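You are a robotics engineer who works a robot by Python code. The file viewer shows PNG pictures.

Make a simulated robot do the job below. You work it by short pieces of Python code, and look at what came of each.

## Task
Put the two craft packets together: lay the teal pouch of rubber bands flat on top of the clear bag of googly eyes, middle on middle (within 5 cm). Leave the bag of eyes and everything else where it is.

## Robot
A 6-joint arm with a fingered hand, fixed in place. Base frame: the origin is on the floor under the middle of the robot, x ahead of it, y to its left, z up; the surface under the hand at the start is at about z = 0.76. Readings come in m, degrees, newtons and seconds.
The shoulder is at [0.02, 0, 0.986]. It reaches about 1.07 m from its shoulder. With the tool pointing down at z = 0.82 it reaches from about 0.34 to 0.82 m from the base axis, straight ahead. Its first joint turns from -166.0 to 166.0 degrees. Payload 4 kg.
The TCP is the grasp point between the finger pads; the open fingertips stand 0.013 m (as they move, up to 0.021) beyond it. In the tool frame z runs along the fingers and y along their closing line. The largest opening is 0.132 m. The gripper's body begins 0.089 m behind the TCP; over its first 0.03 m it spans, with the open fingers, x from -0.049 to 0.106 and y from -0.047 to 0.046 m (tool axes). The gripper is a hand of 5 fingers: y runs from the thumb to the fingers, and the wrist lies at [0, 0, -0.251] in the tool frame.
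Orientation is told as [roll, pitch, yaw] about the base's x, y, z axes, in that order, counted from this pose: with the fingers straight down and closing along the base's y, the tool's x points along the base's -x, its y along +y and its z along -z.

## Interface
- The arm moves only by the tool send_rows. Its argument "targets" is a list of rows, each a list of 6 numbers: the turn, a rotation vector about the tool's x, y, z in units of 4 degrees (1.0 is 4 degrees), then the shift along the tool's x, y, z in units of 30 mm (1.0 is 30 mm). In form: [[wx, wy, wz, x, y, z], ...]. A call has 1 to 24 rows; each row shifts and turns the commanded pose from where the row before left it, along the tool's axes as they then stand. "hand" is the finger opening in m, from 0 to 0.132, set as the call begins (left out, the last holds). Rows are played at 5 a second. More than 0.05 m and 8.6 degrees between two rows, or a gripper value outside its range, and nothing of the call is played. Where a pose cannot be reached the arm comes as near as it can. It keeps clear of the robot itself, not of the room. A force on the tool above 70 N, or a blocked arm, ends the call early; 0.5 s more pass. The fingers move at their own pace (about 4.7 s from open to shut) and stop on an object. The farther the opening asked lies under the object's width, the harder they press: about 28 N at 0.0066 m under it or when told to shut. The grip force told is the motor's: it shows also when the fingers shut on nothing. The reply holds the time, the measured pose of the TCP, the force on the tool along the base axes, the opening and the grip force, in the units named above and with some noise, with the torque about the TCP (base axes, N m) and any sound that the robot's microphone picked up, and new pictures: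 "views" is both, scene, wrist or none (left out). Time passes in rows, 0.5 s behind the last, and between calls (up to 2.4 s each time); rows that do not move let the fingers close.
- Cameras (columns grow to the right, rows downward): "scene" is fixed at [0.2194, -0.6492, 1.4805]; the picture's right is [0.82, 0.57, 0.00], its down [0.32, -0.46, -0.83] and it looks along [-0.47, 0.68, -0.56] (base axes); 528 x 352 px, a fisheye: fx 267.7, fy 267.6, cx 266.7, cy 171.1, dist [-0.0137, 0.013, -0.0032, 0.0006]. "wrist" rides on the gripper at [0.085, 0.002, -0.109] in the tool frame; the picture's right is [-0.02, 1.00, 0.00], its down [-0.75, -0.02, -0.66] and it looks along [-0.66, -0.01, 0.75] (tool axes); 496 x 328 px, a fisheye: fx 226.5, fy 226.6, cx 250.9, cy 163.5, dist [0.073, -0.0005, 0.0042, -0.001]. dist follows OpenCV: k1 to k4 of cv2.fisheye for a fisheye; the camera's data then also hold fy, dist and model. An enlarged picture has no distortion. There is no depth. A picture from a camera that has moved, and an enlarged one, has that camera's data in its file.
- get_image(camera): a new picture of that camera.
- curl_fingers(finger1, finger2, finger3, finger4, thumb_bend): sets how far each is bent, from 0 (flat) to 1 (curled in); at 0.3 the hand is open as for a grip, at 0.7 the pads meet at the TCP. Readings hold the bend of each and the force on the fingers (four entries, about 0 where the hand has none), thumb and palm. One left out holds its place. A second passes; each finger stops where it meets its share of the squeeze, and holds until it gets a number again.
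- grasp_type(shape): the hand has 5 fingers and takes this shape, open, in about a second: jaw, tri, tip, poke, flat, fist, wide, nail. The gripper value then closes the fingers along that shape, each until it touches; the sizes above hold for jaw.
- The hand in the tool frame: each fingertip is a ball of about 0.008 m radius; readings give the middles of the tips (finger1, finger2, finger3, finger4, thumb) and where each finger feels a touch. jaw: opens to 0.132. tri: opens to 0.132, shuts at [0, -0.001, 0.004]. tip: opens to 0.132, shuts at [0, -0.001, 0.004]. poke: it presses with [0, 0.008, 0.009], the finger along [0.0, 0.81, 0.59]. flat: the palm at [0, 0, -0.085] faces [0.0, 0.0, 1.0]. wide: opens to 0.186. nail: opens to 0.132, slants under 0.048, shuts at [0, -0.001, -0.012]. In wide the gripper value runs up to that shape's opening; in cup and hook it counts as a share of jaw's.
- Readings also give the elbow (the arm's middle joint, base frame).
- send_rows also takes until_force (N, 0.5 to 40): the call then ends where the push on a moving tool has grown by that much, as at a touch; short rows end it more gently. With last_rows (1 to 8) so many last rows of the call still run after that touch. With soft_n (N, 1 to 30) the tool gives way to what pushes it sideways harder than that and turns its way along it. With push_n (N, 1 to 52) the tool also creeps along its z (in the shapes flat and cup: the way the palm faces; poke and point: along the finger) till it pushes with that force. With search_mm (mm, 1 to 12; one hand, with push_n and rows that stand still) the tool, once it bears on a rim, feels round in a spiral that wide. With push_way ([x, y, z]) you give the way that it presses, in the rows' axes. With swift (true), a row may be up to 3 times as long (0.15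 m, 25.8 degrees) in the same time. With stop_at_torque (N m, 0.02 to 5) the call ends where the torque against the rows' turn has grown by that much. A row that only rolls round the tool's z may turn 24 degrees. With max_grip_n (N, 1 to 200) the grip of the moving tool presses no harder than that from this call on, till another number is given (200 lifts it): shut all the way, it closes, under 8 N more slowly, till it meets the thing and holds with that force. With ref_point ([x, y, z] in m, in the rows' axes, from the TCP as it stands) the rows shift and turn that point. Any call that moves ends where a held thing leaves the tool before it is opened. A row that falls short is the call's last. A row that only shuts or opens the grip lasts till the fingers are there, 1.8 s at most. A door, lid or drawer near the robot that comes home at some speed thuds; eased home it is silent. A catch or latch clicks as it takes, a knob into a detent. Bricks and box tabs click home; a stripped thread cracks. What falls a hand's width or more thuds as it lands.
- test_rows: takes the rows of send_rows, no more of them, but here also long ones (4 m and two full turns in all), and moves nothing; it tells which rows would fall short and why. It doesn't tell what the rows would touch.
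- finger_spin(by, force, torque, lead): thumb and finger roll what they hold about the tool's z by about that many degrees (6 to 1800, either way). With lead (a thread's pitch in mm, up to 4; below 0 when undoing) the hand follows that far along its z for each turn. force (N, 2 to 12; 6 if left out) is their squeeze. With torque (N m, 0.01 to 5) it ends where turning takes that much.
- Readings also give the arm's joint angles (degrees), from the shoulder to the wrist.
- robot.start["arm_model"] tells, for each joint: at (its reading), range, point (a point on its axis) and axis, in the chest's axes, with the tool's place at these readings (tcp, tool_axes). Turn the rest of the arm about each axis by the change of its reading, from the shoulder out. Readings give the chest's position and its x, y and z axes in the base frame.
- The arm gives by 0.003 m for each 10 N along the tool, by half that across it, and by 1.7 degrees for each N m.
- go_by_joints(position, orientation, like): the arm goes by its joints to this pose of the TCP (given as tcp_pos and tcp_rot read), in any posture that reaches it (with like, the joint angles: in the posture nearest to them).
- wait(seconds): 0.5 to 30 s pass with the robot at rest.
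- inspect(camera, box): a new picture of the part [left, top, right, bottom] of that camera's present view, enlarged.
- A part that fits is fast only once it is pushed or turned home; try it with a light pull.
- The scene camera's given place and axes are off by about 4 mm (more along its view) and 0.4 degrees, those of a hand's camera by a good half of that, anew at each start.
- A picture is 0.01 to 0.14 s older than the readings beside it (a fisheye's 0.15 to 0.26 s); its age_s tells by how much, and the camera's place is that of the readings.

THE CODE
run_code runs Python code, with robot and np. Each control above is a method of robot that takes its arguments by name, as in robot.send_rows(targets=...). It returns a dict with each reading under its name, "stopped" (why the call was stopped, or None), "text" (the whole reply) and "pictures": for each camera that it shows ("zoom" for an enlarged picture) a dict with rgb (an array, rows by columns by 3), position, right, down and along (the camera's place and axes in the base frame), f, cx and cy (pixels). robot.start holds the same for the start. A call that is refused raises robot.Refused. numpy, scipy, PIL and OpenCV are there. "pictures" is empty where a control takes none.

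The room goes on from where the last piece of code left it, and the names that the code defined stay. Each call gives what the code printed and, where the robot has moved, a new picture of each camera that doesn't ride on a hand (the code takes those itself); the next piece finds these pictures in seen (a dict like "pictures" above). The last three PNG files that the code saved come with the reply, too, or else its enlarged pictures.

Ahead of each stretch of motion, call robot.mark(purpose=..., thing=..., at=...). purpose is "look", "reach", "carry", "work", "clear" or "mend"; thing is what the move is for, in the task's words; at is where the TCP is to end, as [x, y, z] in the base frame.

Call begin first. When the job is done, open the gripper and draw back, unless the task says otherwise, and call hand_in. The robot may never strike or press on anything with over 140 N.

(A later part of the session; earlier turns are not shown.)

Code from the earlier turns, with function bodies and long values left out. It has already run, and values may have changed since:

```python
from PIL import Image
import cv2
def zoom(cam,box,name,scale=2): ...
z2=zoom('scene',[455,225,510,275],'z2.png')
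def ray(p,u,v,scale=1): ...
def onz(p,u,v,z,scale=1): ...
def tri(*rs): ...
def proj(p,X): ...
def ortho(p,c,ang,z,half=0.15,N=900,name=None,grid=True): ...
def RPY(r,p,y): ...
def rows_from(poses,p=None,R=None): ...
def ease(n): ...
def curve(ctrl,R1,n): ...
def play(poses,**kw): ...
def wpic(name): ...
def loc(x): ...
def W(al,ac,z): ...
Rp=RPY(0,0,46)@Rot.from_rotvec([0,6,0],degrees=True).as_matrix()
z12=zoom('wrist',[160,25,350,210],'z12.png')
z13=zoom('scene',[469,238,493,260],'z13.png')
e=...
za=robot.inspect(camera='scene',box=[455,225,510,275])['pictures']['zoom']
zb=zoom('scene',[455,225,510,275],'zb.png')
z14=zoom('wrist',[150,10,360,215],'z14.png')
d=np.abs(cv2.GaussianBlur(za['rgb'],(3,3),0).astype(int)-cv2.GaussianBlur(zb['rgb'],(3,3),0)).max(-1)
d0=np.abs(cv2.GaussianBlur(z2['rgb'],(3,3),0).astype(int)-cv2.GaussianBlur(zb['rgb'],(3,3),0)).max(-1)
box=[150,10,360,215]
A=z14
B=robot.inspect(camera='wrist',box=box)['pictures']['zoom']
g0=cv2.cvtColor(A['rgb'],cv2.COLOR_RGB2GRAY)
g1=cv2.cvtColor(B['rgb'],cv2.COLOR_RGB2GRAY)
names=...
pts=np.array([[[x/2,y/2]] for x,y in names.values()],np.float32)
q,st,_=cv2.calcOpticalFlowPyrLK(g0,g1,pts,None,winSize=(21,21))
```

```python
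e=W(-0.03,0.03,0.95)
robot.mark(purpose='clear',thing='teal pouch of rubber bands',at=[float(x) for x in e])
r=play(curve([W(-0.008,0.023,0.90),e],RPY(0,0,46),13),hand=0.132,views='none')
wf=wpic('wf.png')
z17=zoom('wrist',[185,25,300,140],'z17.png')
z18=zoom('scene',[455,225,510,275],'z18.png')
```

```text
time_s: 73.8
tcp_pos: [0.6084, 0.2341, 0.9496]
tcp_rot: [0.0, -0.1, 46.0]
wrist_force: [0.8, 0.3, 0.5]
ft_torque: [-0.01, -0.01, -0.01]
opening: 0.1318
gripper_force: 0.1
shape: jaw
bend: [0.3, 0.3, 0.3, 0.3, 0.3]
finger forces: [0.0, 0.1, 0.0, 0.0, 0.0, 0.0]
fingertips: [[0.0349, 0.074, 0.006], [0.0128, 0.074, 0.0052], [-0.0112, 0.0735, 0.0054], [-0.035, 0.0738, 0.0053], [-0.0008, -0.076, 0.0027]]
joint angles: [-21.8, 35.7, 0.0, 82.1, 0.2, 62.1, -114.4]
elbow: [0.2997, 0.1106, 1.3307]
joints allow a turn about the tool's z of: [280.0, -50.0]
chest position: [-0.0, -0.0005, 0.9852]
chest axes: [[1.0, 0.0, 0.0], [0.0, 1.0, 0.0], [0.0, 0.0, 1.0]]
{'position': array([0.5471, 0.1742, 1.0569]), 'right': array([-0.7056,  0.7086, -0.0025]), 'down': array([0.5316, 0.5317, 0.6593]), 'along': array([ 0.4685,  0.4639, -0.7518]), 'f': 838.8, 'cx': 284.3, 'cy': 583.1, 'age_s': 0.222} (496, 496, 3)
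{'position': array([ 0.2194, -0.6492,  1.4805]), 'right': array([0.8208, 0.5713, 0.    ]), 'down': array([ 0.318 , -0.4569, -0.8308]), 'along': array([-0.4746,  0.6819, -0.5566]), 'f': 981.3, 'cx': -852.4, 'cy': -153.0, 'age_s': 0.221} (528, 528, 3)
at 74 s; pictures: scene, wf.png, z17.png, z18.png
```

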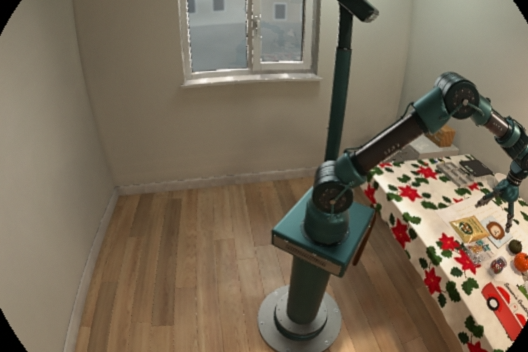

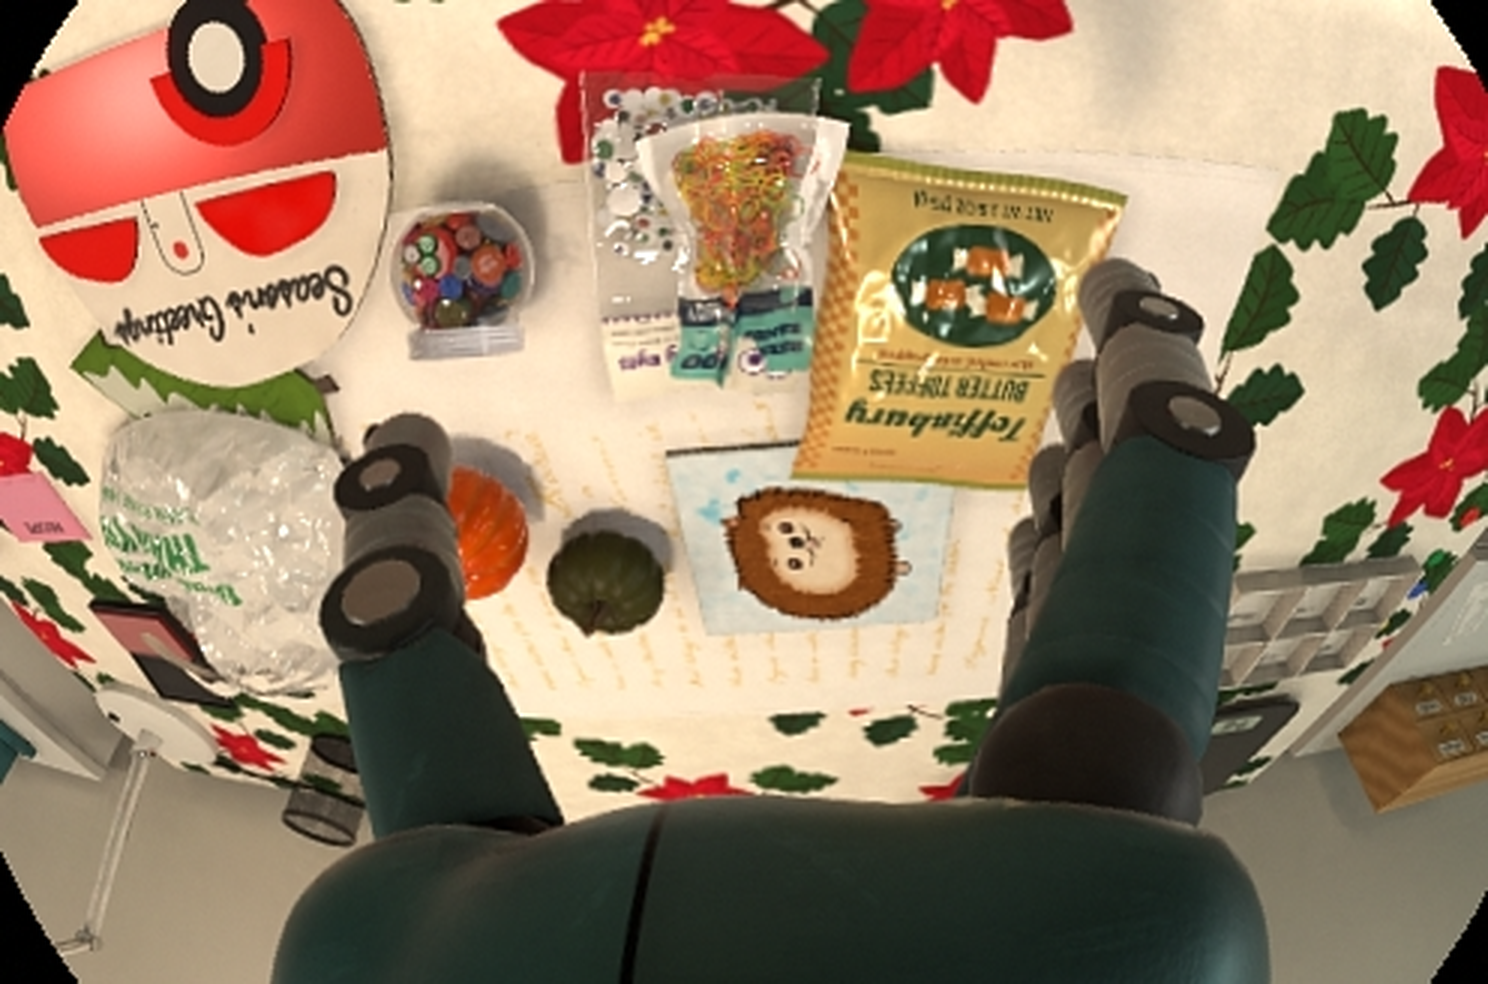

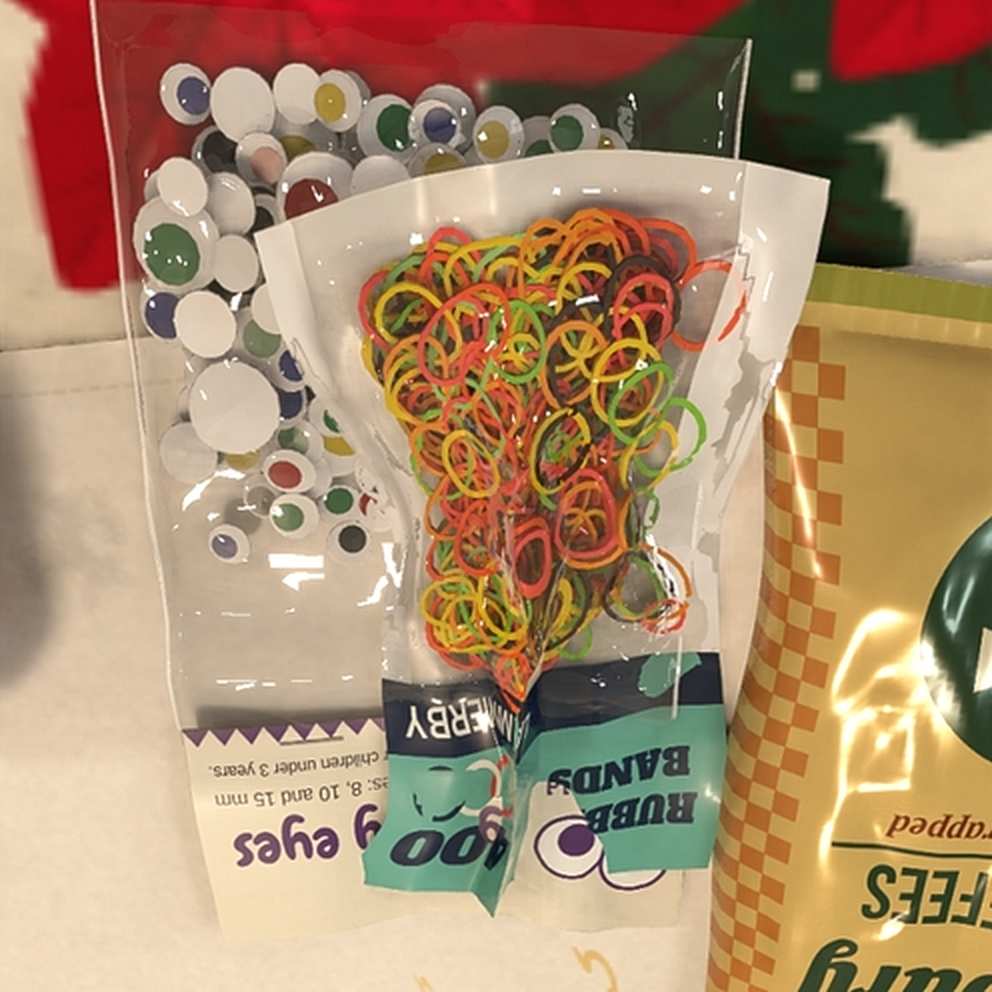

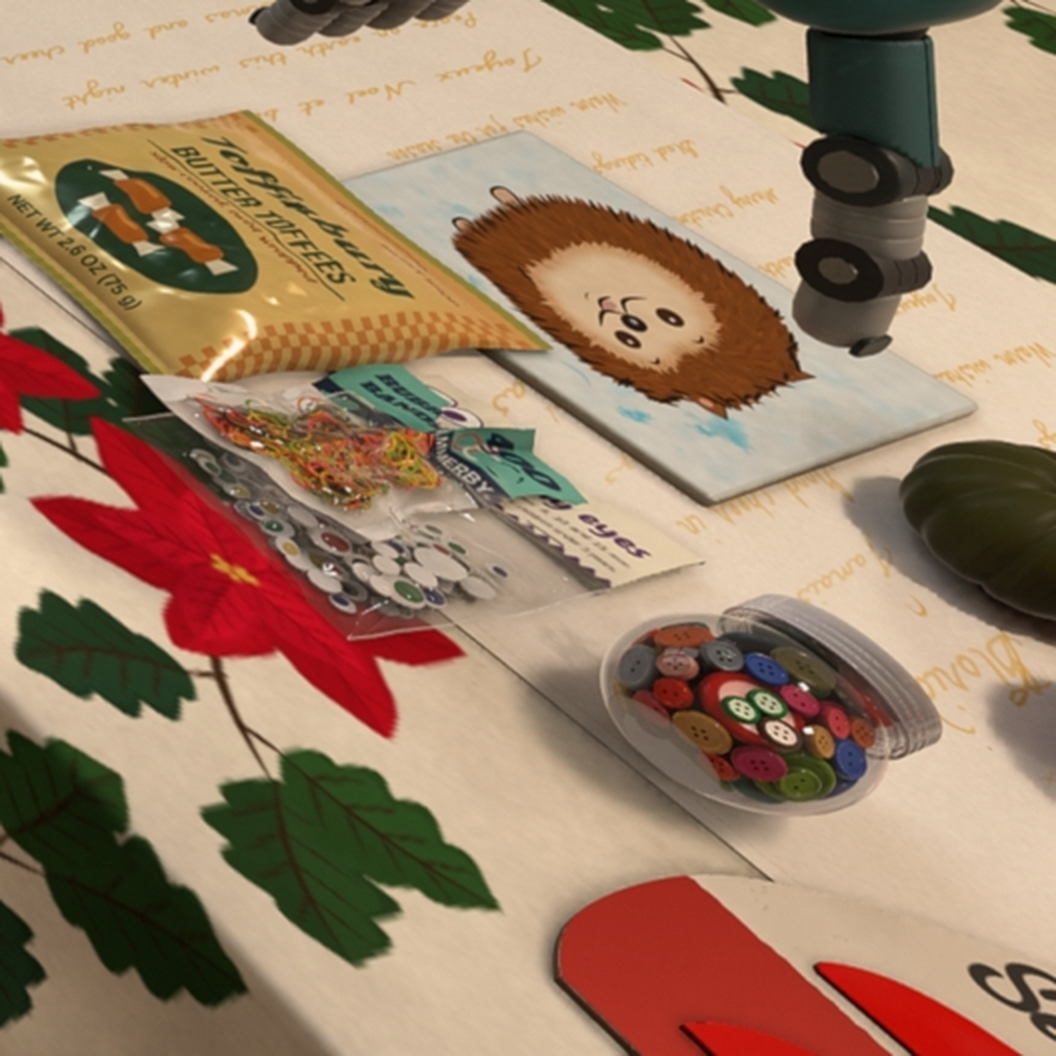

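```python
bag=np.array([loc(onz(z17,*uv,0.762,2)) for uv in [(90,-3),(751,40),(682,925),(220,940)]])
pou=np.array([loc(onz(z17,u,v,z,2)) for u,v,z in [(254,234,0.779),(830,180,0.777),(712,868,0.765),(364,884,0.765)]])
print(bag,pou,bag.mean(0),pou.mean(0),'offset',np.linalg.norm((bag.mean(0)-pou.mean(0))[:2]))
for n,p,q in [('bag corner',(378,652),(348,638)),('bag corner2',(138,437),(125,419)),('bag header',(709,583),(706,562)),('toffee',(558,363),(548,350)),('toffee2',(260,119),(247,110))]:
    print(n,np.linalg.norm(onz(z2,*p,0.763,2)-onz(z18,*q,0.763,2)))
for n,p,q in [('far corner',(140,374),(830,180)),('near corner',(375,542),(254,234)),('ridge',(533,429),(494,918)),('head near',(585,502),(364,884))]:
    print(n,loc(tri(ray(z18,*p,2),ray(z17,*q,2))[0]))
```

```text
[[-0.0865 -0.0391  0.762 ]
 [-0.0794  0.0571  0.762 ]
 [ 0.0742  0.0508  0.762 ]
 [ 0.0762 -0.0457  0.762 ]] [[-0.059  -0.0167  0.779 ]
 [-0.064   0.0683  0.777 ]
 [ 0.0589  0.0563  0.765 ]
 [ 0.0613 -0.0138  0.765 ]] [-0.0039  0.0058  0.762 ] [-0.0007  0.0235  0.7715] offset 0.018027110341254985
bag corner 0.008608230063799328
bag corner2 0.008852203362819043
bag header 0.011918591352415513
toffee 0.007109555782005115
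toffee2 0.006263168399326356
far corner [-0.0632  0.068   0.7739]
near corner [-0.0588 -0.0177  0.7819]
ridge [0.0619 0.0118 0.7793]
head near [ 0.0607 -0.0144  0.7678]
at 74 s; pictures: none, as the robot has not moved
```

Request:
hand_in()

```text
Handed in.
```

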